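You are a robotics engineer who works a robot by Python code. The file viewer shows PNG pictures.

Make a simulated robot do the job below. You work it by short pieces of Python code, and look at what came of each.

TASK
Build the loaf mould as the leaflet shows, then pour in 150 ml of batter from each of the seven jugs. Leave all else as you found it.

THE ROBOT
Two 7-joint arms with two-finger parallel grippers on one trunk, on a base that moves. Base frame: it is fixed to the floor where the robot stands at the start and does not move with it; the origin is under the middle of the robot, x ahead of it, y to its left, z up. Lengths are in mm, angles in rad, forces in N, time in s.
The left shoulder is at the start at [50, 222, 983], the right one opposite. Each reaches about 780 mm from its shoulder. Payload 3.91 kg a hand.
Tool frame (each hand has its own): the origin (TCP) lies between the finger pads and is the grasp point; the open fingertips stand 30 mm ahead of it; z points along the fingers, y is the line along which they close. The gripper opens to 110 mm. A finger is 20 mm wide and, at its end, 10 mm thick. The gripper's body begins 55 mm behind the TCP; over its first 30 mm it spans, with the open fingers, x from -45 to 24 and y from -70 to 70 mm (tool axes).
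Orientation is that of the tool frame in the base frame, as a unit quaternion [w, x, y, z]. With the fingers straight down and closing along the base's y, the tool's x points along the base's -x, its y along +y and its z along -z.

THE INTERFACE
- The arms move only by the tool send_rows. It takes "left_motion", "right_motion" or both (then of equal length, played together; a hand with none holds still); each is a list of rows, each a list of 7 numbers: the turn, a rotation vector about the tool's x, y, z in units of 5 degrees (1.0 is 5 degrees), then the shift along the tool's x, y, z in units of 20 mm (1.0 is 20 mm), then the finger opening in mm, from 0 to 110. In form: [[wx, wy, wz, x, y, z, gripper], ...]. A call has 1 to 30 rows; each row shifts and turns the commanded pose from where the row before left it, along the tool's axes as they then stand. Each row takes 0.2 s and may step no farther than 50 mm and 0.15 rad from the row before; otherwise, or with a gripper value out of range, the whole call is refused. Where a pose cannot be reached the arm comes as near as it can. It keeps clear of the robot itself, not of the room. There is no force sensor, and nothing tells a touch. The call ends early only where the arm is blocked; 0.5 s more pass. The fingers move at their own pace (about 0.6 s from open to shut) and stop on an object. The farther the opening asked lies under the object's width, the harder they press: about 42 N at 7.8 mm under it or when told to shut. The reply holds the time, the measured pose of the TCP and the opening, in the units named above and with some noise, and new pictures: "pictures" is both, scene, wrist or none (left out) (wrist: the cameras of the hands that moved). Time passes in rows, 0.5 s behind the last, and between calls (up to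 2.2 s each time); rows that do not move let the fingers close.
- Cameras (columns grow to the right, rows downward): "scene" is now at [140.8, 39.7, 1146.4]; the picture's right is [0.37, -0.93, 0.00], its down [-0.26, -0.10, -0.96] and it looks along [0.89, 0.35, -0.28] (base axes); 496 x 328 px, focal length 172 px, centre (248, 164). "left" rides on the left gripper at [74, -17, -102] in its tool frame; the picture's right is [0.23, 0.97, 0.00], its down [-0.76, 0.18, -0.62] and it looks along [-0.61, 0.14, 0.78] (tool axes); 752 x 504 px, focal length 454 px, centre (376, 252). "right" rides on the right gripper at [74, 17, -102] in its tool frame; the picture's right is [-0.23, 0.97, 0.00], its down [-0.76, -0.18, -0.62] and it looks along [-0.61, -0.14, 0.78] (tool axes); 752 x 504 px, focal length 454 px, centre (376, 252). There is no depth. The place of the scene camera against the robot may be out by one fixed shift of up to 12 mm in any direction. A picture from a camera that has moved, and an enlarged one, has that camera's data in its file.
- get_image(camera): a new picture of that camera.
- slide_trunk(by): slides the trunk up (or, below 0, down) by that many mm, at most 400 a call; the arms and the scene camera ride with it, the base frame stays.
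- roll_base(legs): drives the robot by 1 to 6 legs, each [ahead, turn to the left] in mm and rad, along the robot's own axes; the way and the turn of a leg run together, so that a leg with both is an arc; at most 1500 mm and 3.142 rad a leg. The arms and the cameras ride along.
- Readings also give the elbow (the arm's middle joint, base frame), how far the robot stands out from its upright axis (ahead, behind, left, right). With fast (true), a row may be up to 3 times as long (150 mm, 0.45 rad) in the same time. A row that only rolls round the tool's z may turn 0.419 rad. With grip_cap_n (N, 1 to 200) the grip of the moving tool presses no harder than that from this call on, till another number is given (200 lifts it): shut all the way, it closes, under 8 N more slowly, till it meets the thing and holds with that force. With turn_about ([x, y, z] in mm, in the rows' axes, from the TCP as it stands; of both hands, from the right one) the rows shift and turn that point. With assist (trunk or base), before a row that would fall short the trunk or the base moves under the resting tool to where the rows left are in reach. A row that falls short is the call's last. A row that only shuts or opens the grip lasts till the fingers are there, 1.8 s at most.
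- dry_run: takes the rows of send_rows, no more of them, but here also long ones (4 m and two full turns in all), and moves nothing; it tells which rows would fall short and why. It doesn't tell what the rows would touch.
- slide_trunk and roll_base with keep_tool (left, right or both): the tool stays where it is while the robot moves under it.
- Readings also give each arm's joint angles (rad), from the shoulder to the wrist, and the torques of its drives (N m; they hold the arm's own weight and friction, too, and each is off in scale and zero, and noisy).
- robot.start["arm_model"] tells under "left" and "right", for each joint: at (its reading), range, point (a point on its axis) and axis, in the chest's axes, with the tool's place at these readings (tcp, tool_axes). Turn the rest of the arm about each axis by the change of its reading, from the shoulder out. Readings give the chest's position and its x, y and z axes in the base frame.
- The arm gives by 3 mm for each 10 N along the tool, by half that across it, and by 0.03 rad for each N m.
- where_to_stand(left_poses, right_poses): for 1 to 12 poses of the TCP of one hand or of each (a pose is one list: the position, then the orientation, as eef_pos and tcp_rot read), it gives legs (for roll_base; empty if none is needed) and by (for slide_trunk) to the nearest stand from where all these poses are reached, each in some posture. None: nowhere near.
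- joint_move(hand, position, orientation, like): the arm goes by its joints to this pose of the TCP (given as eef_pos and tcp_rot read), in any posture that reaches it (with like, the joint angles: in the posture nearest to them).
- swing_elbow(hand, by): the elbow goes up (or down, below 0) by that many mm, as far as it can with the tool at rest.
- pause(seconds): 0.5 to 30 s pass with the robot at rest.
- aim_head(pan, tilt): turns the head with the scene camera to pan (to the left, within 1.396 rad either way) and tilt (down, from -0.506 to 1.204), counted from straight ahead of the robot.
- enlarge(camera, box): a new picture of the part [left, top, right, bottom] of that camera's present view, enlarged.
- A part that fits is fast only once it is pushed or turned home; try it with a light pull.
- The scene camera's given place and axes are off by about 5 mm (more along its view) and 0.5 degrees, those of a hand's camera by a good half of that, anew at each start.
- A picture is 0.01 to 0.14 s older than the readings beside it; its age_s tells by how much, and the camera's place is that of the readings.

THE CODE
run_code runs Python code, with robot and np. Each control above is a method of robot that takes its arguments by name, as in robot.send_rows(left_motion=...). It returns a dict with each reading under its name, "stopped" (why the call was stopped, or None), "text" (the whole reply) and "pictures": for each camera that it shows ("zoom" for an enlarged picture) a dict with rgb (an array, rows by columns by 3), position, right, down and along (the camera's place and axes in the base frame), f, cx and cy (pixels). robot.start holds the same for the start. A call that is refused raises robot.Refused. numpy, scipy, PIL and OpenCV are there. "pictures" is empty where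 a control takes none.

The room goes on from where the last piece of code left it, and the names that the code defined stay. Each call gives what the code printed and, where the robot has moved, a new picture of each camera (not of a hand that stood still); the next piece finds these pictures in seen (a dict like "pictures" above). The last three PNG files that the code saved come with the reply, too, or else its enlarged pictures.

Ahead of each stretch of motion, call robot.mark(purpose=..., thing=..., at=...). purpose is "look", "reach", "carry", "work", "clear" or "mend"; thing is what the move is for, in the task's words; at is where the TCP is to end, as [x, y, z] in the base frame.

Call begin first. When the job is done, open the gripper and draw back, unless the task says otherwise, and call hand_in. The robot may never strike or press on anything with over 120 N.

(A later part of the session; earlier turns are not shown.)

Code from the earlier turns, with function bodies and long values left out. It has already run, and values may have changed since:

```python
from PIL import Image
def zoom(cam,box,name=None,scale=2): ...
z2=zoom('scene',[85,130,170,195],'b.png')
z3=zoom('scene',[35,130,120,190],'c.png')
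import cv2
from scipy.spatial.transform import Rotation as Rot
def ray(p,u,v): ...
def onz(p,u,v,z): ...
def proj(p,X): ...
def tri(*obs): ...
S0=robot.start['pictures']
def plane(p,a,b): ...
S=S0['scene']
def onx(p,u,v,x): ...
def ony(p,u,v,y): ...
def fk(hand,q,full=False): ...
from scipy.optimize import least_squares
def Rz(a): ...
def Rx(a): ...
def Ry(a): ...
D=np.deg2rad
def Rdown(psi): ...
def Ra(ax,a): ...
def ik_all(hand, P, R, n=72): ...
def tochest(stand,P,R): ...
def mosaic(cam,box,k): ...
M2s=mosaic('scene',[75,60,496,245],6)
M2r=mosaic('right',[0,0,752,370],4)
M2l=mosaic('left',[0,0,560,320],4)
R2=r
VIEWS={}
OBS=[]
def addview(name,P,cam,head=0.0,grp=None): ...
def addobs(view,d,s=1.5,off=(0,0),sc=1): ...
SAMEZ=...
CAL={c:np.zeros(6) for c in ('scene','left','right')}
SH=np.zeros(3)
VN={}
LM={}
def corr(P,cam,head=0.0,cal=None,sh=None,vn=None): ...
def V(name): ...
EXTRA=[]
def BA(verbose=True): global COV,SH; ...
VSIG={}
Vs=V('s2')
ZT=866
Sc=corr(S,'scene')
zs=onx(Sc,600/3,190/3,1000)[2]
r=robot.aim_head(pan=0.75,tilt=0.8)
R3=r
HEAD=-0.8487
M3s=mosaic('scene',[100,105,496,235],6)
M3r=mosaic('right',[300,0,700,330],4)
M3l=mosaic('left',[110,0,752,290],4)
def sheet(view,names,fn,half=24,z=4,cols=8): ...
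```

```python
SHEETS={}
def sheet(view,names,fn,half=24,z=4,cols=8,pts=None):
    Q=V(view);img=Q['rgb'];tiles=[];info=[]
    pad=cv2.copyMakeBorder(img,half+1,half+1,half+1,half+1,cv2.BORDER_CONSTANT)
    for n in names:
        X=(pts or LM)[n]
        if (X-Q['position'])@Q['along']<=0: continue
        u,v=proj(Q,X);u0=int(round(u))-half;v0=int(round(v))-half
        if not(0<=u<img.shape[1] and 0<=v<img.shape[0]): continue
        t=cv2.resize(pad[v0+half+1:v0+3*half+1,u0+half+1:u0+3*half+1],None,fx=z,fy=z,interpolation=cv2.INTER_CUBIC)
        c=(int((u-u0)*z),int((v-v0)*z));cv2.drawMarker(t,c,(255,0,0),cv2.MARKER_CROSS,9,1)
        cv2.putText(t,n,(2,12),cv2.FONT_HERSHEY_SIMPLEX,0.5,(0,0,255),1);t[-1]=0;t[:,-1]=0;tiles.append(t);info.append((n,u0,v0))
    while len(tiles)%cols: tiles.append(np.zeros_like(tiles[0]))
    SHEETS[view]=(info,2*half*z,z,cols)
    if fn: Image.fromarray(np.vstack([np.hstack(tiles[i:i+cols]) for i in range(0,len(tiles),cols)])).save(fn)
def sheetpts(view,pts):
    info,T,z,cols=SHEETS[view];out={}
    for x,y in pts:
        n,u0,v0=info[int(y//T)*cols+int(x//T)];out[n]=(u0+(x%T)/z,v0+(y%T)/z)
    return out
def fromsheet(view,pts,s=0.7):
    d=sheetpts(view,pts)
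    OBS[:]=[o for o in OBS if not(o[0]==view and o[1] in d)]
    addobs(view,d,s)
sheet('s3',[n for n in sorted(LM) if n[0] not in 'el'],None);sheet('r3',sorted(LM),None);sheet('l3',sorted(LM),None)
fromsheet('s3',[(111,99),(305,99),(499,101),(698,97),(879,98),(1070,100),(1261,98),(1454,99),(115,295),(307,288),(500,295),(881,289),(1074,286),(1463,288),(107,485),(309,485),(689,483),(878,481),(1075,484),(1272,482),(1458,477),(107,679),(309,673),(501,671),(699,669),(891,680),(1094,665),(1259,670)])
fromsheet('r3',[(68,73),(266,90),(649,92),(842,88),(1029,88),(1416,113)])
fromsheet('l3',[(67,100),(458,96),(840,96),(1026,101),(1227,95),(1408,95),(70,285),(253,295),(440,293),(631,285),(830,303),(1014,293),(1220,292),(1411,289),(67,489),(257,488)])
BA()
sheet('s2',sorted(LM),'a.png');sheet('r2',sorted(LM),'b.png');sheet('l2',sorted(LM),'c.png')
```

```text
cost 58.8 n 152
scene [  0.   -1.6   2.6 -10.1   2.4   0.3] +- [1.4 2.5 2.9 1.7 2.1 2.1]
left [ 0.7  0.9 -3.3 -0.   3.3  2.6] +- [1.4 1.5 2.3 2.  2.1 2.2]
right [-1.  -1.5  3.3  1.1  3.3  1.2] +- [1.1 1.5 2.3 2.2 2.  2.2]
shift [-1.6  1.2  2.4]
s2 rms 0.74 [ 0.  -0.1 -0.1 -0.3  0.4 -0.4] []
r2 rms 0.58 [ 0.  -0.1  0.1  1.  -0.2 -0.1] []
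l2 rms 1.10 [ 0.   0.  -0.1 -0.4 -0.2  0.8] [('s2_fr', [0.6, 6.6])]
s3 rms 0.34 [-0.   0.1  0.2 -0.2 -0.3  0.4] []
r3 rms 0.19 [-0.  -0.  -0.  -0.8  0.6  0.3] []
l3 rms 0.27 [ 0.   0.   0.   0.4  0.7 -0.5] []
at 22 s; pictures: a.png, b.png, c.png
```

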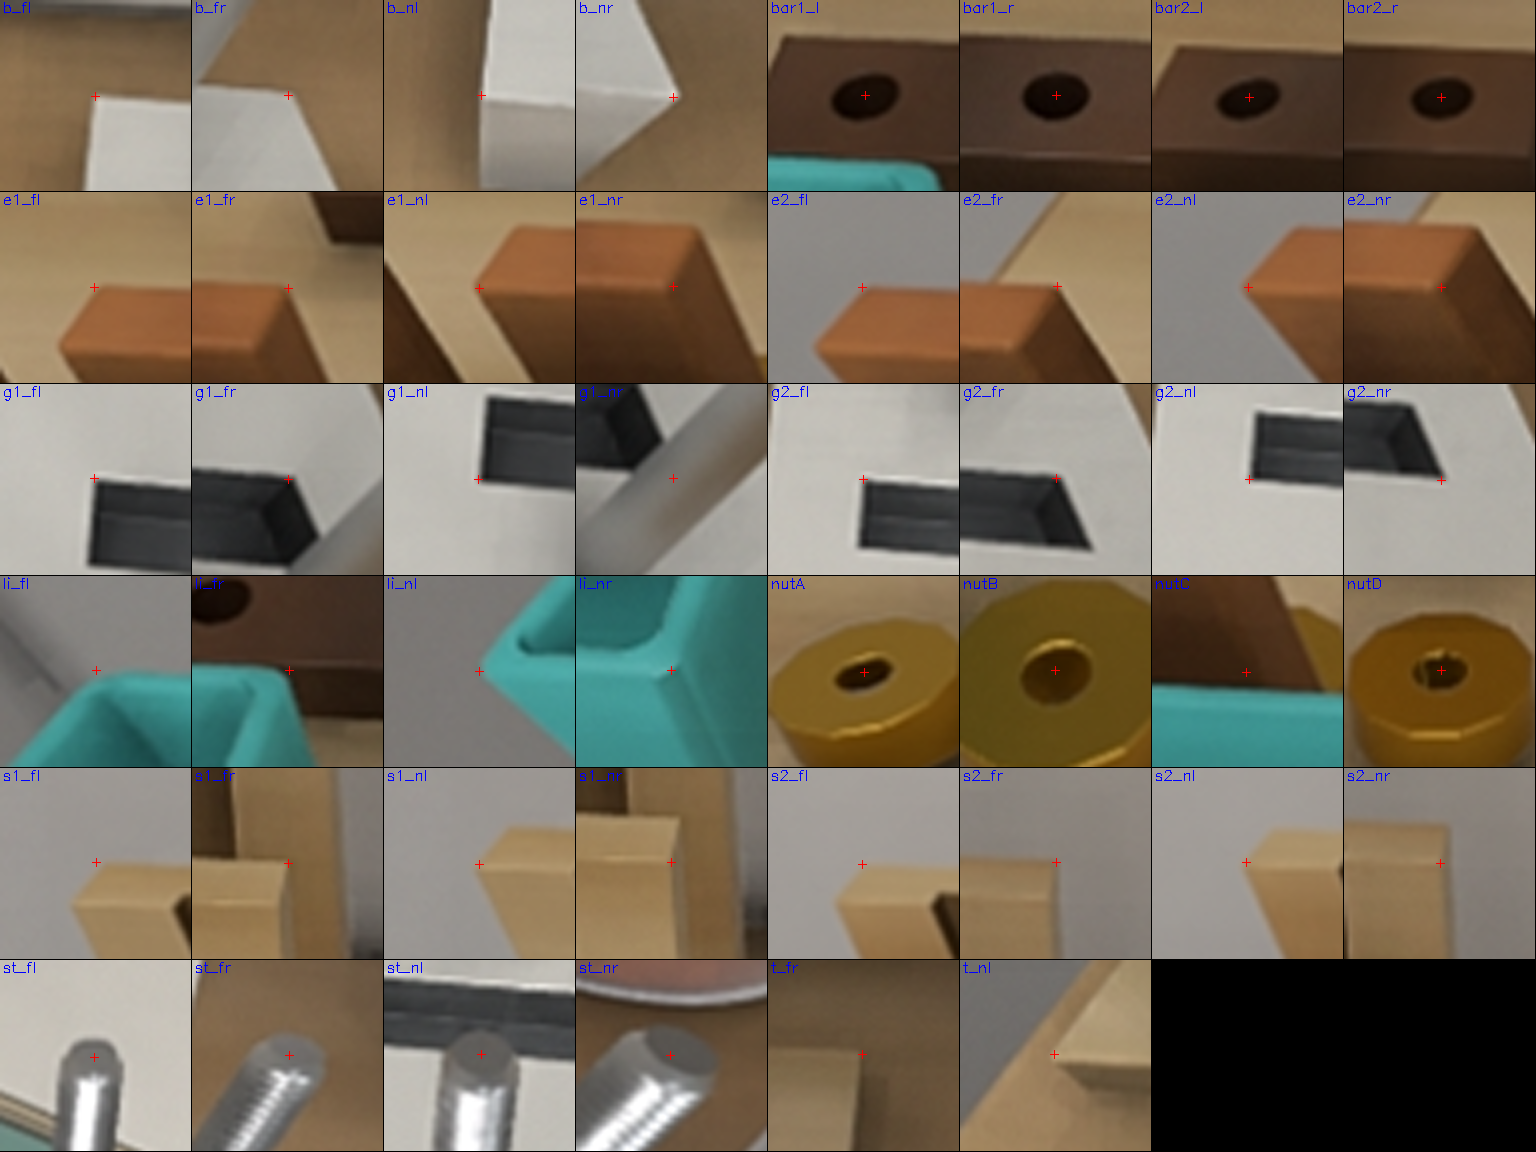

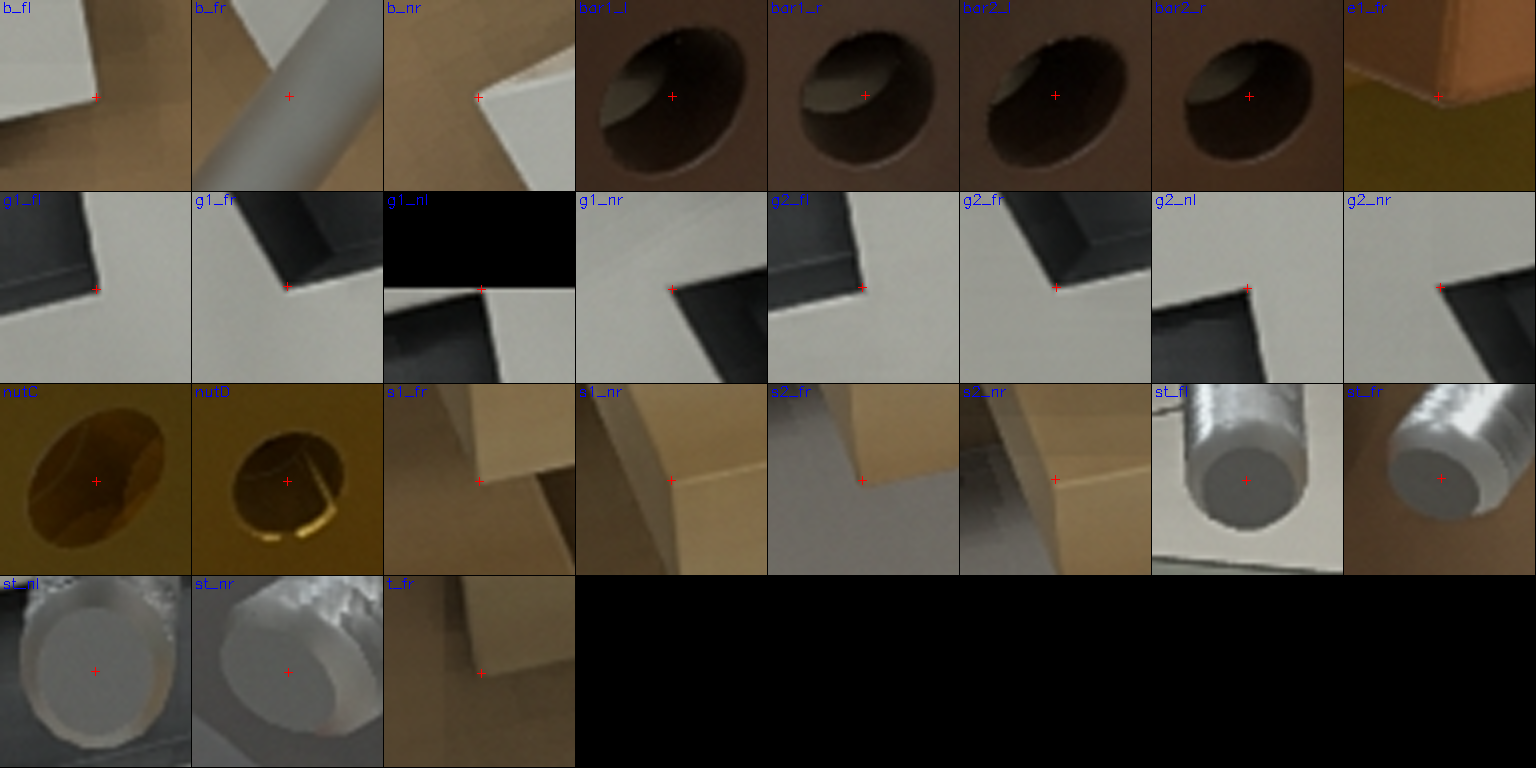

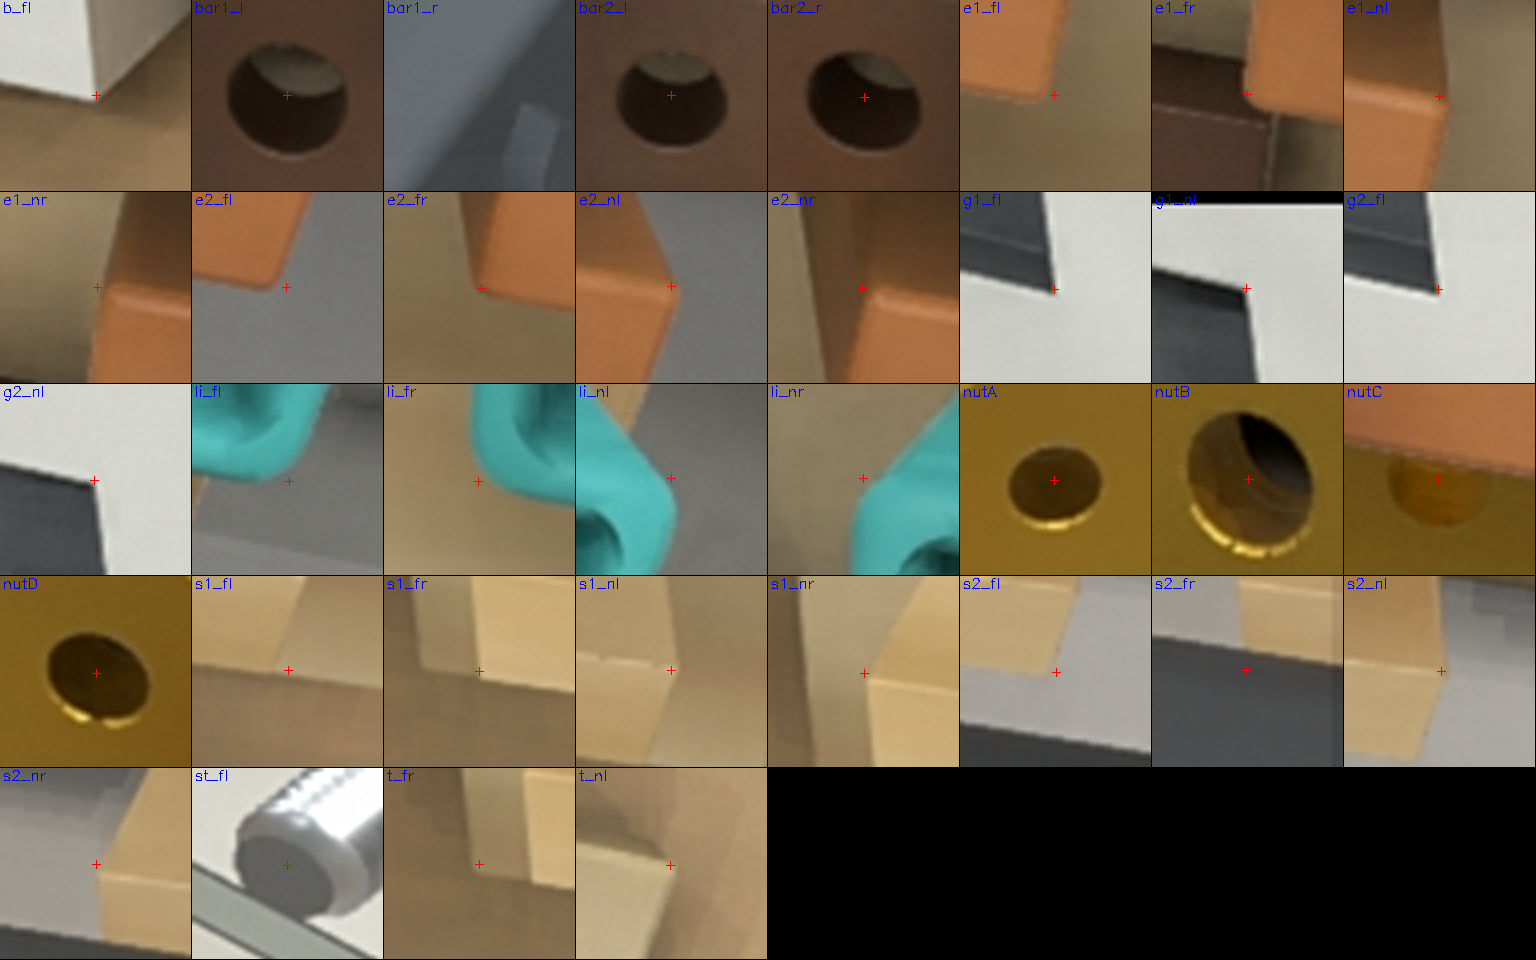

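```python
fromsheet('s2',[(95,97),(294,93),(483,96),(681,97),(866,97),(1056,96),(1249,98),(1442,98),(96,287),(288,284),(474,290),(672,288),(864,288),(1057,285),(1243,290),(1440,291),
 (95,481),(293,477),(481,481),(864,482),(1061,477),(1252,480),(1445,479),(863,674),(1056,674),(1440,672),(105,864),(289,861),(479,865),(673,862),(868,865),(1057,859),(1246,863),(1444,863),(92,1052),(292,1052),(479,1053),(672,1052),(860,1052),(1056,1058)])
fromsheet('r2',[(99,99),(476,97),(673,100),(867,99),(1057,101),(1249,100),(99,291),(288,291),(483,290),(670,290),(865,290),(1057,289),(1249,290),(1440,288),(96,478),(289,486),(481,483),(673,485),(862,487),(1056,486),(1247,487),(1435,482),(96,673),(278,672),(479,677)])
fromsheet('l2',[(96,102),(287,99),(671,100),(864,101),(1047,100),(1244,102),(1448,103),(103,292),(272,291),(477,290),(679,293),(872,293),(1056,294),(1247,292),(1440,295),(95,485),(1055,484),(1250,483),(98,678),(274,673),(480,678),(678,669),(867,680),(1047,677),(1445,672),(98,873),(285,870),(476,875),(676,870)])
OBS[:]=[o for o in OBS if not(o[0]=='l2' and o[1]=='s2_fr')]
BA()
for n in sorted(LM): print(n,LM[n])
nn=np.linalg.norm
print('groove len',nn(LM['g1_fl']-LM['g1_fr']),nn(LM['g2_nl']-LM['g2_nr']),'w',nn(LM['g1_fl']-LM['g1_nl']),nn(LM['g2_fr']-LM['g2_nr']),'side',nn(LM['s1_nl']-LM['s1_nr']),nn(LM['s2_nl']-LM['s2_nr']))
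zb_=LM['s1_nl'][2]
print('slots',[onz(V('l2'),u,v,zb_) for u,v in [(764,970),(807,975),(1607,1097),(1645,1102),(766,979),(806,984)]])
G=V('s2')
print('depth',tri((V('r2'),569+18,581+3),(V('s2'),1710,701))[0])
```

```text
cost 33.2 n 153
scene [-0.3 -1.7  3.2 -9.9  2.1  0.7] +- [1.3 2.5 2.9 1.6 2.1 2.1]
left [ 0.5  1.3 -3.4 -0.4  4.6  3.3] +- [1.4 1.5 2.3 1.8 2.  2.2]
right [-1.  -1.8  3.5 -0.4  3.4  1. ] +- [1.  1.5 2.3 2.  2.  2.2]
shift [-1.9  0.5  2.4]
s2 rms 0.46 [ 0.1 -0.1 -0.1 -0.4 -0.2  0. ] []
l2 rms 0.54 [-0.   0.  -0.1  0.   0.3  0.8] []
s3 rms 0.27 [-0.1  0.1  0.1 -0.1  0.3  0. ] []
r3 rms 0.18 [-0.1  0.1 -0.  -1.2  0.3  0.3] []
l3 rms 0.16 [ 0.1  0.   0.  -0.1  0.3 -0.4] []
r2 rms 0.23 [ 0.  -0.1  0.1  1.1  0.2 -0.1] []
b_fl [776.8 921.5 882.9]
b_fr [759.3 562.6 882.9]
b_nl [597.6 929.9 882.9]
b_nr [580.2 571.3 882.9]
bar1_l [ 748.3 1155.5  879.1]
bar1_r [ 749.5 1013.6  879.1]
bar2_l [ 812.  1219.   879.1]
bar2_r [ 811.9 1077.1  879.1]
e1_fl [ 697.4 1263.1  960.2]
e1_fr [ 697.6 1172.6  960.2]
e1_nl [ 686.4 1262.7  960.1]
e1_nr [ 686.9 1172.6  960.1]
e2_fl [ 697.5 1373.   960.2]
e2_fr [ 697.5 1283.1  960.2]
e2_nl [ 686.6 1372.8  960.1]
e2_nr [ 686.7 1282.8  960.1]
g1_fl [644.9 913.6 882.9]
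g1_fr [629.2 583.  882.9]
g1_nl [632.  914.2 882.9]
g1_nr [616.1 583.7 882.9]
g2_fl [740.7 909.1 882.9]
g2_fr [724.8 578.4 882.9]
g2_nl [727.8 909.6 882.9]
g2_nr [711.9 579.1 882.9]
li_fl [ 667.4 1371.6  954.4]
li_fr [ 667.4 1103.6  954.4]
li_nl [ 587.6 1370.4  954.4]
li_nr [ 588.  1103.5  954.4]
nutA [ 833.5 1343.   882.4]
nutB [ 623.5 1065.8  882.4]
nutC [ 735.4 1210.2  882.4]
nutD [ 827.4 1025.9  882.3]
s1_fl [ 887.8 1342.8  968.8]
s1_fr [ 887.6 1012.9  968.8]
s1_nl [ 876.5 1342.6  968.8]
s1_nr [ 876.  1012.9  968.8]
s2_fl [ 947.9 1342.6  968.8]
s2_fr [ 947.6 1013.   968.8]
s2_nl [ 936.2 1342.4  968.8]
s2_nr [ 935.8 1013.   968.8]
st_fl [ 756.2  890.4 1008.9]
st_fr [ 741.9  595.5 1008.9]
st_nl [ 614.7  897.2 1008.9]
st_nr [ 600.2  602.4 1008.9]
t_fr [976.9 968.3 866.1]
t_nl [ 577.6 1387.8  866.1]
groove len 330.9443194676301 330.94574230649243 w 12.908576360309125 12.957392141471647 side 329.6818993450378 329.4195613330549
slots [array([ 875.8, 1029.2,  968.8]), array([ 875.3, 1042.9,  968.8]), array([ 877.7, 1312.7,  968.8]), array([ 877.4, 1326.2,  968.8]), array([ 879.5, 1029.6,  968.8]), array([ 879.2, 1042.4,  968.8])]
depth [711.6 590.2 891.4]
at 22 s; pictures: none, as the robot has not moved
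```

```python
from scipy.spatial.transform import Slerp
ST={'r':R3};LOG=[]
def quat2R(q): return Rot.from_quat([q[1],q[2],q[3],q[0]]).as_matrix()
def R2quat(R): q=Rot.from_matrix(R).as_quat();return [float(q[3]),float(q[0]),float(q[1]),float(q[2])]
def meas(hand,r=None):
    r=r or ST['r'];return np.array(r[hand+'_eef_pos'],float),quat2R(r[hand+'_tcp_rot'])
CMD={h:list(meas(h))+[110.0] for h in ('left','right')}
def sync(hand):
    CMD[hand][0],CMD[hand][1]=meas(hand)
def dense(start,wps,blend=40):
    # wps: (P,R,g[,vmax,blend]); None keeps the value
    P=[np.array(start[0],float)];R=[start[1]];G=[start[2]];Vv=[];B=[0]
    for w in wps:
        P.append(P[-1] if w[0] is None else np.array(w[0],float));R.append(R[-1] if w[1] is None else w[1]);G.append(G[-1] if len(w)<3 or w[2] is None else w[2])
        Vv.append(w[3] if len(w)>3 and w[3] else None);B.append(w[4] if len(w)>4 else blend)
    return P,R,G,Vv,B
def traj(start,wps,v=42,w=0.13,acc=12,blend=40,wz=0.3):
    P,R,G,Vv,B=dense(start,wps,blend);n=len(P)-1
    rv=[Rot.from_matrix(R[i].T@R[i+1]).as_rotvec() for i in range(n)]
    L=[]
    for i in range(n):
        d=nn(P[i+1]-P[i]);pure=d<1e-6 and nn(rv[i][:2])<1e-6
        L.append(max(d,nn(rv[i])*v/(wz if pure else w),1e-3))
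    cs=np.concatenate([[0],np.cumsum(L)])
    def seg(s):
        i=int(np.clip(np.searchsorted(cs,s,side='right')-1,0,n-1));t=(s-cs[i])/L[i]
        return P[i]+(P[i+1]-P[i])*t,R[i]@Rot.from_rotvec(rv[i]*t).as_matrix(),G[i]+(G[i+1]-G[i])*t,i
    def at(s):
        p,Rm,g,i=seg(s)
        for k in range(1,n):
            b=min(B[k],L[k-1]*0.5,L[k]*0.5)
            if b>0 and abs(s-cs[k])<b:
                t=(s-cs[k]+b)/(2*b);pa,Ra_,_,_=seg(cs[k]-b);pb,Rb_,_,_=seg(cs[k]+b)
                p=(1-t)**2*pa+2*t*(1-t)*P[k]+t*t*pb
                Rm=R[k]@Rot.from_rotvec((1-t)**2*Rot.from_matrix(R[k].T@Ra_).as_rotvec()+t*t*Rot.from_matrix(R[k].T@Rb_).as_rotvec()).as_matrix()
        return p,Rm,g
    ss=np.linspace(0,cs[-1],2001);ds=ss[1]
    vm=np.array([Vv[int(np.clip(np.searchsorted(cs,s,side='right')-1,0,n-1))] or v for s in ss],float);vm[0]=min(vm[0],acc/2);vm[-1]=min(vm[-1],acc/3)
    for i in range(1,len(ss)): vm[i]=min(vm[i],np.sqrt(vm[i-1]**2+2*acc*ds))
    for i in range(len(ss)-2,-1,-1): vm[i]=min(vm[i],np.sqrt(vm[i+1]**2+2*acc*ds))
    tt=np.concatenate([[0],np.cumsum(ds*2/(vm[1:]+vm[:-1]))]);N=max(1,int(np.ceil(tt[-1])))
    return [at(s) for s in np.interp(np.linspace(0,tt[-1],N+1)[1:],tt,ss)]
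def torows(start,T):
    p,R=start[0],start[1];rows=[]
    for p2,R2_,g in T:
        rows.append([float(x) for x in list(Rot.from_matrix(R.T@R2_).as_rotvec()/D(5))+list(R.T@(p2-p)/20)+[np.clip(g,0,110)]]);p,R=p2,R2_
    return rows
def psi_of(R): return np.rad2deg(np.arctan2(R[1,0],R[0,0]))
def show(hand,r=None):
    r=r or ST['r'];p,R=meas(hand,r);c=CMD[hand]
    print('t %.1f'%r['time'],hand,'pos',p,'err',p-c[0],'roterr(mrad)',1000*Rot.from_matrix(R@c[1].T).as_rotvec(),'psi %.1f'%psi_of(R),'grip',r[hand+'_gripper_width'],'chest z',r['chest position'][2],'stopped',r['stopped'])
    print('   q',list(r[hand+'_joint angles']),'tau',list(r[hand+'_joint torques']),'elbow',list(r[hand+'_elbow']))
def sendT(hand,T,**kw):
    while T:
        k=len(T) if len(T)<=30 else int(np.ceil(len(T)/np.ceil(len(T)/30)))
        t,T=T[:k],T[k:]
        r=robot.send_rows(**{hand+'_motion':torows(CMD[hand],t)},**kw);ST['r']=r
        CMD[hand]=[t[-1][0].copy(),t[-1][1].copy(),t[-1][2]];LOG.append((hand,list(CMD[hand]),{a:b for a,b in r.items() if a!='pictures'}))
        if r['stopped']: print(r['text']);break
    show(hand);return r
def go(hand,wps,cap=None,**kw):
    T=traj(CMD[hand],wps,**kw);print(len(T),'rows')
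    return sendT(hand,T,**({'grip_cap_n':cap} if cap else {}))
def dry(hand,wps,start=None,**kw):
    T=traj(CMD[hand],wps,**kw);n=len(T)
    if n>30: T=[T[i] for i in np.linspace(0,n-1,30).round().astype(int)]
    r=robot.dry_run(**{hand+'_motion':torows(CMD[hand],T)});print(n,'rows:',r['text']);return r
def grip(hand,g,cap=None,n=1):
    return sendT(hand,[(CMD[hand][0],CMD[hand][1],g)]*n,**({'grip_cap_n':cap} if cap else {}))
R90=Rdown(D(90))
wp=[([700,1080,1150],Rdown(D(105)),70),([882,1178,1045],R90,40)]
dry('left',wp,blend=100)
dry('left',wp+[([882,1178,959],None),([882,1178,1010],None),([760,1000,1130],None),([726,744,1130],None),([726,744,966],None)],blend=100);
```

```text
15 rows: every row is in reach
35 rows: every row is in reach
at 22 s; pictures: scene
```

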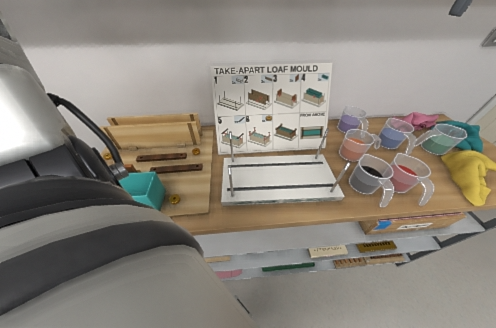

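```python
robot.mark(purpose='reach',thing='first side of the loaf mould',at=[882,1178,959])
r=go('left',wp,blend=100);R4=r
M4l=mosaic('left',[100,0,652,330],3)
Image.fromarray(M4l['rgb']).save('a.png')
```

```text
15 rows
t 26.1 left pos [ 881.  1177.4 1047.9] err [-1.  -0.6  2.9] roterr(mrad) [-2.8  2.8 -2.8] psi 89.8 grip 40.0 chest z 1203.6 stopped None
   q [0.864, 1.833, -1.0, 1.264, 1.77, -1.511, -1.248] tau [2.63, 8.13, 5.15, -0.85, -0.07, -0.15, 0.07] elbow [604.6, 1249.4, 1250.3]
at 26 s; pictures: scene, left, a.png
```

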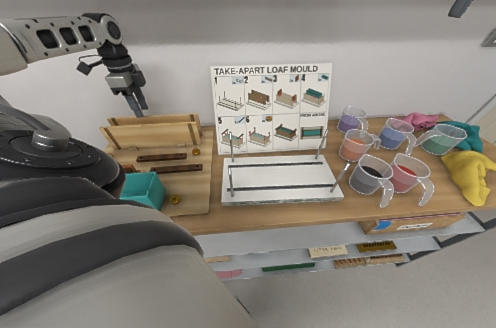

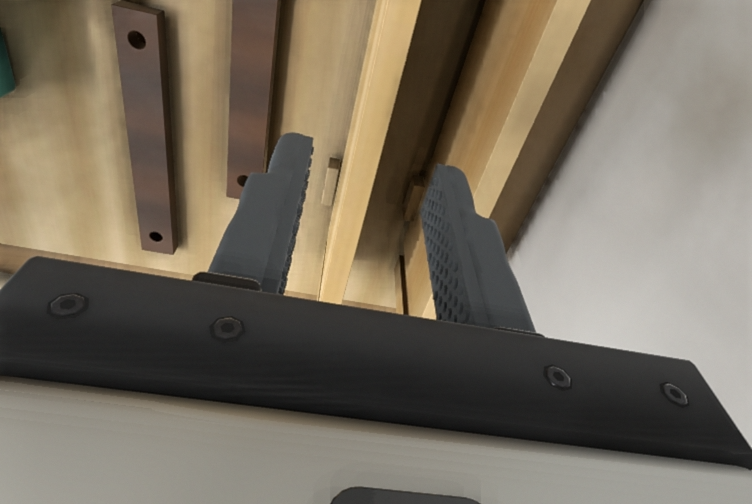

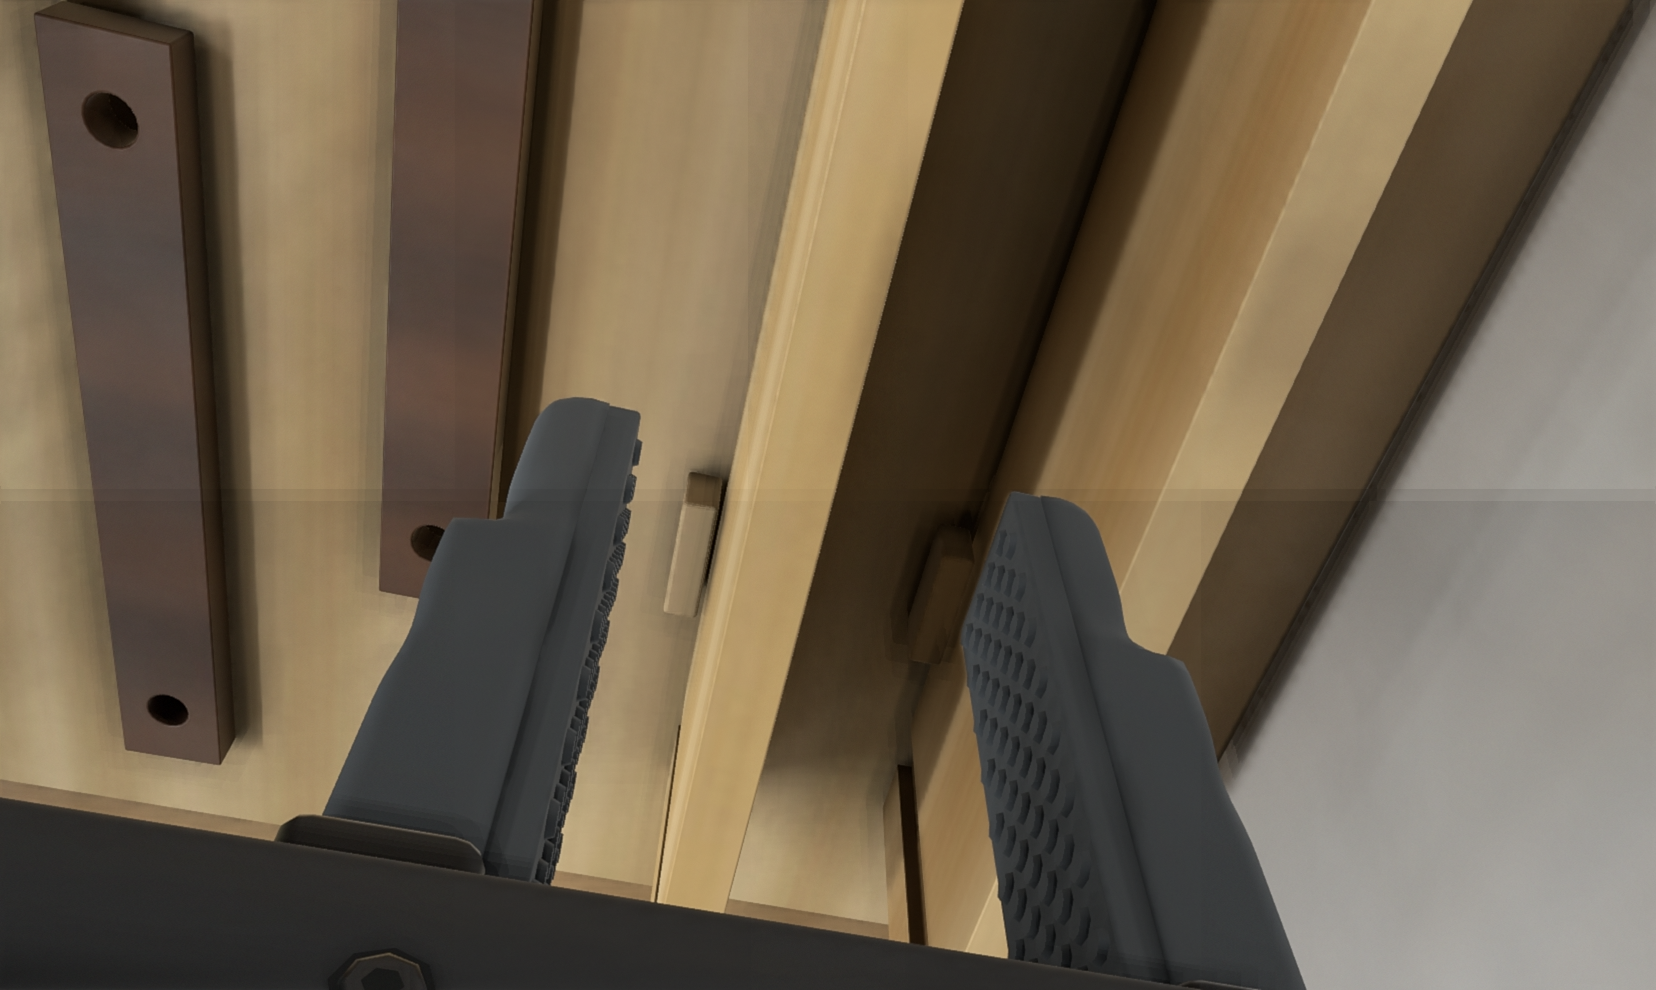

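```python
g=robot.get_image(camera='left');print(g['text'],g.keys())
print(g['pictures']['left']['position'],r['pictures']['left']['position'])
def toolcam(P,hand,rr):
    # nominal camera in tool frame, from a picture and its readings
    p,R=meas(hand,rr);Q=dict(P);Q['position']=R.T@(P['position']-p)
    for k in ('right','down','along'): Q[k]=R.T@P[k]
    return Q
for P,rr in ((M2l,R2),(M3l,R3),(r['pictures']['left'],R4),(S0['left'],robot.start)):
    Q=toolcam(P,'left',rr);print(Q['position'],np.round([Q['right'],Q['down'],Q['along']],4).tolist())
def crop(P,u,v,half=60,z=3):
    img=cv2.copyMakeBorder(P['rgb'],half,half,half,half,cv2.BORDER_CONSTANT)
    return cv2.resize(img[int(v):int(v)+2*half,int(u):int(u)+2*half],None,fx=z,fy=z,interpolation=cv2.INTER_CUBIC)
def gam(im,g=0.6): return (255*(im/255.)**g).astype(np.uint8)
Image.fromarray(gam(np.vstack([np.hstack([crop(M4l,620,420),crop(M4l,1020,510),crop(M4l,965,640),crop(M4l,110,120)]),np.hstack([crop(M3l,340,455),crop(M3l,1710,760),crop(M3l,1615,920),crop(M3l,360,640)])]))).save('a.png')
```

```text
taken dict_keys(['stopped', 'text', 'taken', 'pictures'])
Traceback (most recent call last):
  File "code21", line 3, in <module>
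    print(g['pictures']['left']['position'],r['pictures']['left']['position'])
                                            ~~~~~~~~~~~~~^^^^^^^^
KeyError: 'left'
at 26 s; pictures: none, as the robot has not moved
```

```python
print(g['pictures']['left']['position'],M4l['position'],seen['left']['position'] if 'left' in seen else None)
def toolcam(P,hand,rr):
    p,R=meas(hand,rr);Q=dict(P);Q['position']=R.T@(P['position']-p)
    for k in ('right','down','along'): Q[k]=R.T@P[k]
    return Q
for P,rr in ((M2l,R2),(M3l,R3),(M4l,R4),(S0['left'],robot.start)):
    Q=toolcam(P,'left',rr);print(Q['position'],np.round([Q['right'],Q['down'],Q['along']],4).tolist())
for P,rr in ((M2r,R2),(M3r,R3),(S0['right'],robot.start)):
    Q=toolcam(P,'right',rr);print(Q['position'],np.round([Q['right'],Q['down'],Q['along']],4).tolist())
def crop(P,u,v,half=60,z=3):
    img=cv2.copyMakeBorder(P['rgb'],half,half,half,half,cv2.BORDER_CONSTANT)
    return cv2.resize(img[int(v):int(v)+2*half,int(u):int(u)+2*half],None,fx=z,fy=z,interpolation=cv2.INTER_CUBIC)
def gam(im,g=0.6): return (255*(im/255.)**g).astype(np.uint8)
Image.fromarray(gam(np.vstack([np.hstack([crop(M4l,620,420),crop(M4l,1020,510),crop(M4l,965,640),crop(M4l,110,120)]),np.hstack([crop(M3l,340,455),crop(M3l,1710,760),crop(M3l,1615,920),crop(M3l,360,640)])]))).save('a.png')
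```

```text
[ 862.8 1249.5 1152. ] [ 862.8 1249.5 1152. ] [ 862.8 1249.5 1152. ]
[  73.1  -16.2 -104.1] [[0.2293, 0.9734, -0.0021], [-0.7622, 0.1783, -0.6222], [-0.6053, 0.1443, 0.7829]]
[  74.4  -19.  -103.4] [[0.2255, 0.9742, -0.0013], [-0.7616, 0.1754, -0.6238], [-0.6075, 0.1416, 0.7816]]
[  71.8  -18.7 -104.3] [[0.2289, 0.9735, 0.001], [-0.7628, 0.18, -0.6212], [-0.6049, 0.1413, 0.7837]]
[  75.5  -16.7 -103.1] [[0.2279, 0.9737, 0.0008], [-0.7619, 0.1789, -0.6225], [-0.6062, 0.1413, 0.7827]]
[  71.8   17.2 -102.3] [[-0.228, 0.9737, -0.001], [-0.7596, -0.1786, -0.6253], [-0.6089, -0.1418, 0.7804]]
[  73.1   16.9 -101.6] [[-0.2281, 0.9736, 0.0002], [-0.7621, -0.1784, -0.6225], [-0.606, -0.1423, 0.7827]]
[  73.6   16.1 -102.3] [[-0.2276, 0.9737, 0.0], [-0.7624, -0.1782, -0.6222], [-0.6059, -0.1417, 0.7829]]
at 26 s; pictures: a.png
```

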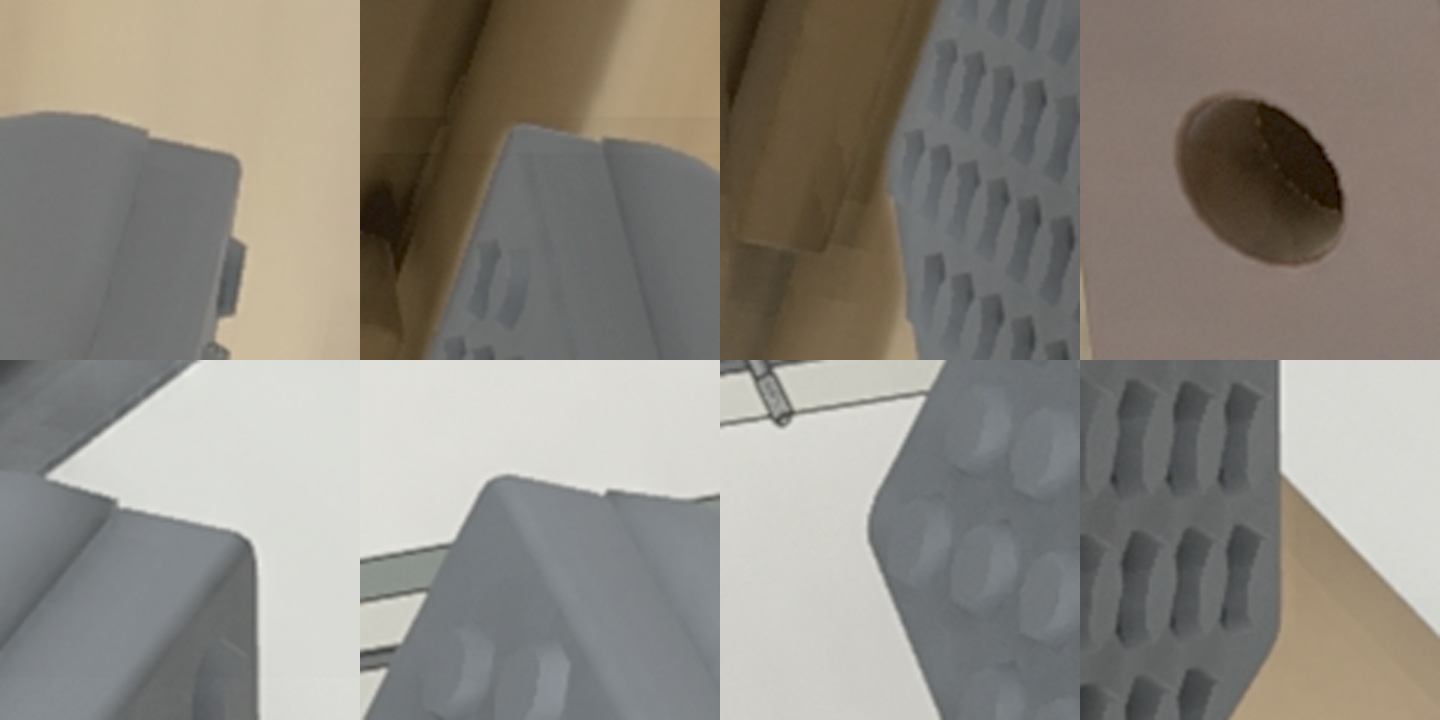

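```python
NOM={}
for h,sg in (('left',1),('right',-1)):
    Rn=np.array([[0.2278*sg,0.9737,0],[-0.7620,0.1785*sg,-0.6225],[-0.6061,0.1418*sg,0.7827]]).T;U,_,Vt=np.linalg.svd(Rn);Rn=U@Vt
    NOM[h]=(np.array([74,-17*sg,-102.]),Rn)
def tcam(P,hand,cal=None):
    Q=dict(P);Q['position']=NOM[hand][0];Q['right'],Q['down'],Q['along']=NOM[hand][1].T
    return corr(Q,hand,cal=cal)
FOBS=[] # hand,P,width,side,kind,u,v,sigma
def cp(c,x,y,half=60,z=3): return c[0]-half+x/z,c[1]-half+y/z
FOBS+=[('left',M4l,40,-1,'n',*cp((620,420),148,139),0.5),('left',M4l,40,1,'n',*cp((1020,510),242,142),0.5),('left',M3l,110,-1,'n',*cp((340,455),117,147),0.7),('left',M3l,110,1,'n',*cp((1710,760),245,137),0.7),
 ('left',M3l,110,1,'lo',*cp((1615,920),142,170),1.5),('left',M3l,110,-1,'lo',*cp((360,640),201,280),2),('left',M3l,110,-1,'up',*cp((340,455),256,177),1.5),('left',M3l,110,1,'up',*cp((1710,760),137,113),1.5)]
def fres(L,cal):
    a,d,e=L['_f'];zt=L['_f2'][0];out=[(a-10)/0.5,(zt-29.8)/0.4,(d-4.5)/3,(e-0.7)/1,L['_f2'][1],L['_f2'][2]]
    for h,P,w,sd,k,u,v,s in FOBS:
        X={'n':[a,sd*(w/2+d),zt],'up':[a,sd*(w/2+e),zt],'lo':[-a,sd*(w/2+e),zt]}[k]
        out+=list((proj(tcam(P,h,cal[h]),X)-[u,v])/s)
    return np.array(out)
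import inspect
LM['_f']=np.array([10,4.5,0.7]);LM['_f2']=np.array([29.8,0,0.])
def BA(verbose=True,showv=None):
    global SH,COV
    names=sorted({o[1] for o in OBS}|{n for n in LM if n[0]=='_'});grps=sorted({v['grp'] for v in VIEWS.values()})
    for n in names:
        if n not in LM:
            ob=[(V(o[0]),o[2],o[3]) for o in OBS if o[1]==n]
            LM[n]=tri(*ob)[0] if len(ob)>1 else onz(*ob[0],920)
    cams=['scene','left','right'];idx={n:i for i,n in enumerate(names)}
    x0=np.concatenate([CAL[c] for c in cams]+[SH]+[VN.get(g,np.zeros(6)) for g in grps]+[LM[n] for n in names])
    byv={}
    for o in OBS: byv.setdefault(o[0],[]).append(o)
    byv={k:(np.array([idx[o[1]] for o in os]),np.array([[o[2],o[3]] for o in os]),np.array([o[4] for o in os]),os) for k,os in byv.items()}
    def un(x):
        return {c:x[6*i:6*i+6] for i,c in enumerate(cams)},x[18:21],{g:x[21+6*i:27+6*i] for i,g in enumerate(grps)},x[21+6*len(grps):].reshape(-1,3)
    SZ=[[idx[n] for n in gz if n in idx] for gz in SAMEZ]
    def res(x):
        cal,sh,vn,X=un(x);out=[]
        for k,(ii,uv,s,_) in byv.items():
            v=VIEWS[k];Q=corr(v['P'],v['cam'],v['head'],cal[v['cam']],sh,vn[v['grp']])
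            out.append(((proj(Q,X[ii])-uv)/s[:,None]).ravel())
        out+= [cal['scene']/[3,3,6,6,6,6],cal['left']/[2,2,3,4,4,4],cal['right']/[2,2,3,4,4,4],sh/6]
        for g in grps: out.append(vn[g]/VSIG.get(g,[0.9,0.9,0.9,1.3,1.3,1.3]))
        for gz in SZ:
            z=X[gz,2];out.append((z-z.mean())/0.15)
        L={n:X[i] for n,i in idx.items()}
        for f in EXTRA: out.append(np.atleast_1d(f(L,cal)))
        return np.concatenate(out)
    s=least_squares(res,x0,loss='soft_l1',f_scale=2,x_scale='jac',max_nfev=30)
    cal,SH,vn,X=un(s.x);CAL.update(cal);VN.update(vn);LM.update({n:X[i] for n,i in idx.items()})
    C=np.linalg.pinv(s.jac.T@s.jac);sd=np.sqrt(np.diag(C));COV=un(sd);COV=COV[:3]+({n:COV[3][i] for n,i in idx.items()},)
    if verbose:
        print('cost',round(s.cost,1),'n',len(OBS))
        for c in cams: print(c,CAL[c],'+-',COV[0][c])
        print('shift',SH)
        for k,(ii,uv,sg,os) in byv.items():
            if showv and k not in showv: continue
            e=proj(V(k),X[ii])-uv;print(k,'rms %.2f'%np.sqrt((e**2).mean()),VN[VIEWS[k]['grp']],[(o[1],np.round(ee,1).tolist()) for o,ee in zip(os,e) if np.abs(ee).max()>2.5*o[4]])
EXTRA[:]=[fres]
addview('l4',M4l,'left');addobs('l4',dict(bar1_l=cp((110,120),180,179),bar1_r=(167.5,710)),0.8)
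Vl=V('l4')
addobs('l4',dict(bar2_r=(430,543)),2)
BA();print(LM['_f'],LM['_f2'],fres(LM,CAL))
for n in ('b_fl','st_fl','s1_nl','s1_fr','bar1_l','t_fr'): print(n,LM[n],COV[3][n])
Vl=V('l4');zt_=LM['s1_nl'][2]
print([onz(Vl,u,v,zt_) for u,v in [(866,0),(963,0),(662,900),(725,910),(1370,0),(1475,0)]])
```

```text
cost 36.8 n 156
scene [ -0.6  -2.1   3.  -10.3   2.1   0.8] +- [1.8 2.6 3.2 1.4 1.4 1.2]
left [ 0.9  3.  -3.8  0.3  4.7  3.5] +- [0.2 0.3 0.4 1.5 1.2 0.6]
right [-0.5 -0.6  2.4  0.5  3.6  1. ] +- [0.9 1.  1.  1.7 1.4 1.4]
shift [-1.5  0.7  3.5]
s2 rms 0.47 [ 0.3 -0.2 -0.  -0.4 -0.2  0.1] []
l2 rms 0.54 [-0.5 -0.2 -0.4  0.2 -0.1  0.7] []
s3 rms 0.26 [-0.3  0.   0.1  0.   0.3 -0. ] []
r3 rms 0.18 [-0.   0.  -0.2 -0.8  0.4  0.2] []
l3 rms 0.16 [ 0.1 -0.5 -0.5  0.4 -0.  -0.7] []
r2 rms 0.23 [-0.1 -0.2  0.4  0.8 -0.  -0.1] []
l4 rms 0.52 [ 0.6 -0.   0.1  0.   0.3  0.1] []
[9.7 4.1 0.7] [29.9 -0.  -0. ] [-0.5  0.2 -0.1 -0.  -0.  -0.  -0.1 -1.3 -0.3  0.7  0.2  0.4  0.3 -0.1  0.4  0.  -0.2  0.5  0.1  0.1 -0.5  0.1]
b_fl [776.3 921.8 885.4] [0.9 0.7 1.2]
st_fl [ 756.   890.7 1011. ] [0.7 0.7 1.1]
s1_nl [ 875.9 1342.   970.9] [1.  0.9 1.2]
s1_fr [ 887.1 1013.   971. ] [0.9 0.7 1.2]
bar1_l [ 748.  1155.3  881.5] [0.8 0.6 1.2]
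t_fr [975.9 968.5 868.5] [1.2 0.8 1.4]
[array([ 876.1, 1220.8,  970.9]), array([ 887.5, 1223.4,  970.9]), array([ 875.2, 1064.7,  970.9]), array([ 887.4, 1064.7,  970.9]), array([ 935.5, 1234.6,  970.9]), array([ 947.9, 1237.5,  970.9])]
at 26 s; pictures: none, as the robot has not moved
```

```python
CH0=np.array([209.3,918.2])
def fkw(hand,r):
    P,R=fk(hand,r[hand+'_joint angles']);A=np.array(r['chest axes']).T
    return np.array(r['chest position'])+A@P,A@R
def camtcp(P,hand):
    R=np.array([P['right'],P['down'],P['along']]).T@NOM[hand][1].T
    return P['position']-R@NOM[hand][0],R
def est(hand,r=None,P=None,pr=True):
    r=r or ST['r'];P=P or robot.get_image(camera=hand)['pictures'][hand]
    E=[meas(hand,r),fkw(hand,r),camtcp(P,hand)];c=CMD[hand]
    d=np.array([np.concatenate([e[0]-c[0],1000*Rot.from_matrix(e[1]@c[1].T).as_rotvec()]) for e in E])
    if pr: print('reading/fk/cam minus cmd');print(d)
    return d.mean(0)
est('left',R4,M4l)
r=go('left',[([882,1178,958],R90,36)],v=30)
est('left')
r=grip('left',0)
print(r['text'])
```

```text
reading/fk/cam minus cmd
[[-1.  -0.6  2.9 -2.8  2.8 -2.8]
 [-0.8 -2.3  2.9 -1.2  1.5 -1.5]
 [-2.8 -2.7  5.  -1.4  4.2 -1.8]]
5 rows
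t 27.6 left pos [ 880.5 1177.2  959.6] err [-1.5 -0.8  1.6] roterr(mrad) [-2.8  2.8 -2.8] psi 89.8 grip 36.6 chest z 1203.6 stopped None
   q [0.815, 1.772, -1.223, 1.25, 1.843, -1.246, -1.265] tau [2.86, 9.17, 4.52, -1.11, -0.06, -0.07, 0.06] elbow [613.9, 1240.6, 1237.6]
reading/fk/cam minus cmd
[[-1.5 -0.8  1.6 -2.8  2.8 -2.8]
 [-0.8 -2.6  1.4 -2.8  3.1 -1.2]
 [-2.4 -2.4  2.5 -3.5  3.3 -2.4]]
t 28.1 left pos [ 880.7 1176.9  959.5] err [-1.3 -1.1  1.5] roterr(mrad) [-4.2  1.4 -2.8] psi 89.8 grip 12.0 chest z 1203.6 stopped None
   q [0.815, 1.772, -1.223, 1.251, 1.841, -1.244, -1.264] tau [2.93, 9.42, 4.02, -1.01, 0.03, -0.18, 0.05] elbow [613.9, 1240.6, 1237.6]
time: 28.1
left_eef_pos: [880.7, 1176.9, 959.5]
left_tcp_rot: [0.001, 0.708, 0.706, -0.002]
left_gripper_width: 12.0
left_joint angles: [0.815, 1.772, -1.223, 1.251, 1.841, -1.244, -1.264]
left_joint torques: [2.93, 9.42, 4.02, -1.01, 0.03, -0.18, 0.05]
left_elbow: [613.9, 1240.6, 1237.6]
right_eef_pos: [482.8, 620.7, 1324.9]
right_tcp_rot: [0.001, 0.411, 0.911, 0.0]
right_gripper_width: 110.2
right_joint angles: [2.201, 0.065, -1.41, 1.073, -1.065, 2.011, -1.965]
right_joint torques: [10.89, 2.22, 3.63, -1.35, 0.06, -0.08, -0.11]
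right_elbow: [234.4, 555.8, 1380.6]
left joints allow a turn about the tool's z of: [1.745, -4.189]
trunk travel left (down, up): [-445.0, 37.0]
robot x, y, heading: [210.4, 917.2, -0.847]
stands out: [449.0, 293.0, 733.0, 293.0]
chest position: [209.7, 917.2, 1203.6]
chest axes: [[0.661, -0.7504, 0.0], [0.7504, 0.661, 0.0], [0.0, 0.0, 1.0]]
head pan, tilt: [0.75, 0.799]
at 28 s; pictures: scene, left
```

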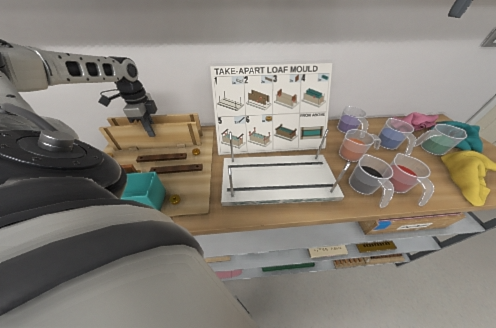

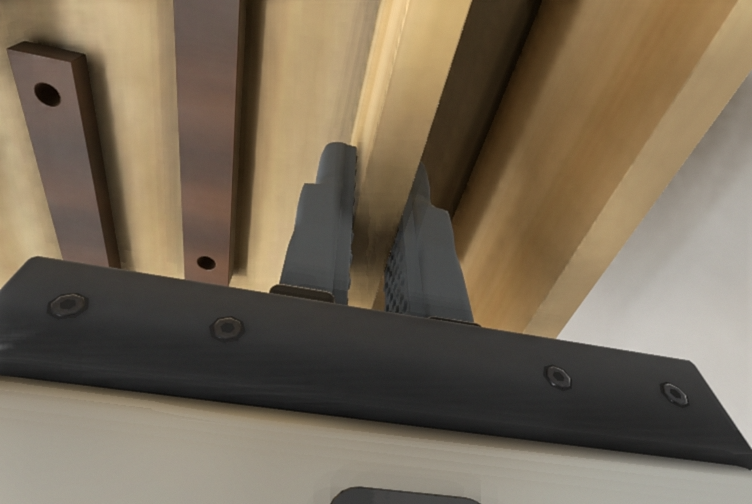

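```python
def rereg(hand,d):
    CMD[hand][0]=CMD[hand][0]+d[:3];CMD[hand][1]=Rot.from_rotvec(np.array(d[3:])/1000).as_matrix()@CMD[hand][1]
rereg('left',np.array([-1.5,-1.9,2.0,-2.6,2.8,-2.0]))
G2=np.mean([LM[k] for k in ('g2_fl','g2_fr','g2_nl','g2_nr')],0);G1=np.mean([LM[k] for k in ('g1_fl','g1_fr','g1_nl','g1_nr')],0)
dv=sum(LM[a+'l']-LM[a+'r'] for a in ('g1_f','g1_n','g2_f','g2_n'));PSI=np.arctan2(dv[1],dv[0]);print(G1,G2,np.rad2deg(PSI))
RM=Rdown(PSI)
p0=CMD['left'][0].copy();offy=1177.5-p0[1];print(offy)
tg=G2+[0,-offy,0];tg[2]=988
robot.mark(purpose='carry',thing='first side of the loaf mould',at=[float(tg[0]),float(tg[1]),966])
wp=[(p0+[0,0,40],None,0,20,15),([790,1140,1120],R90,0,None,60),([tg[0]+3,860,1128],RM,0),([tg[0],tg[1],1122],RM,0,None,25),(tg,RM,0,26)]
dry('left',wp)
r=go('left',wp);est('left')
```

```text
[630.4 749.3 885.4] [726.  744.8 885.4] 87.24906741212139
1.400000000000091
23 rows: every row is in reach
23 rows
t 33.5 left pos [726.3 744.6 987. ] err [ 0.3  1.2 -1. ] roterr(mrad) [-1.4 -1.4  2.8] psi 87.4 grip 12.0 chest z 1201.7 stopped None
   q [1.415, 0.927, -1.438, 1.66, 1.477, -1.585, -0.044] tau [13.22, 0.62, 6.29, 0.49, 0.03, -0.13, 0.01] elbow [706.3, 1029.7, 1172.6]
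reading/fk/cam minus cmd
[[ 0.3  1.2 -1.  -1.4 -1.4  2.8]
 [-0.4  1.  -1.1 -1.7 -1.4  0.1]
 [-0.4  0.1 -0.2 -3.1 -1.5  1.9]]
at 33 s; pictures: scene, left
```

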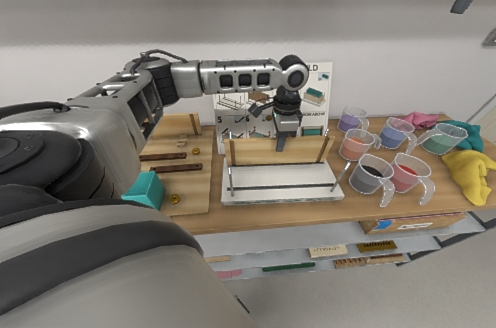

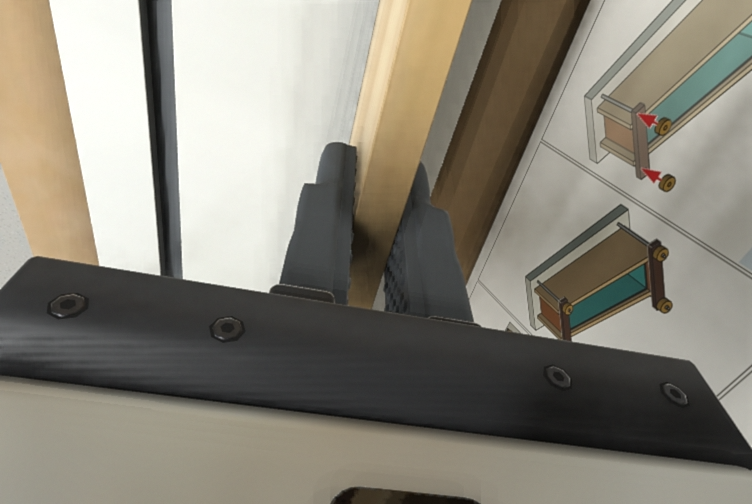

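```python
def save(P,fn,sc=1,g=1.0):
    im=P['rgb'] if isinstance(P,dict) else P
    if g!=1: im=gam(im,g)
    if sc!=1: im=cv2.resize(im,None,fx=sc,fy=sc,interpolation=cv2.INTER_CUBIC)
    Image.fromarray(im).save(fn)
M5s=mosaic('scene',[212,120,352,210],6);M5r=mosaic('right',[420,0,700,150],5);M5l=mosaic('left',[60,0,520,290],3)
save(M5s,'a.png',2);save(M5r,'b.png');save(M5l,'c.png')
```

```text
at 33 s; pictures: a.png, b.png, c.png
```

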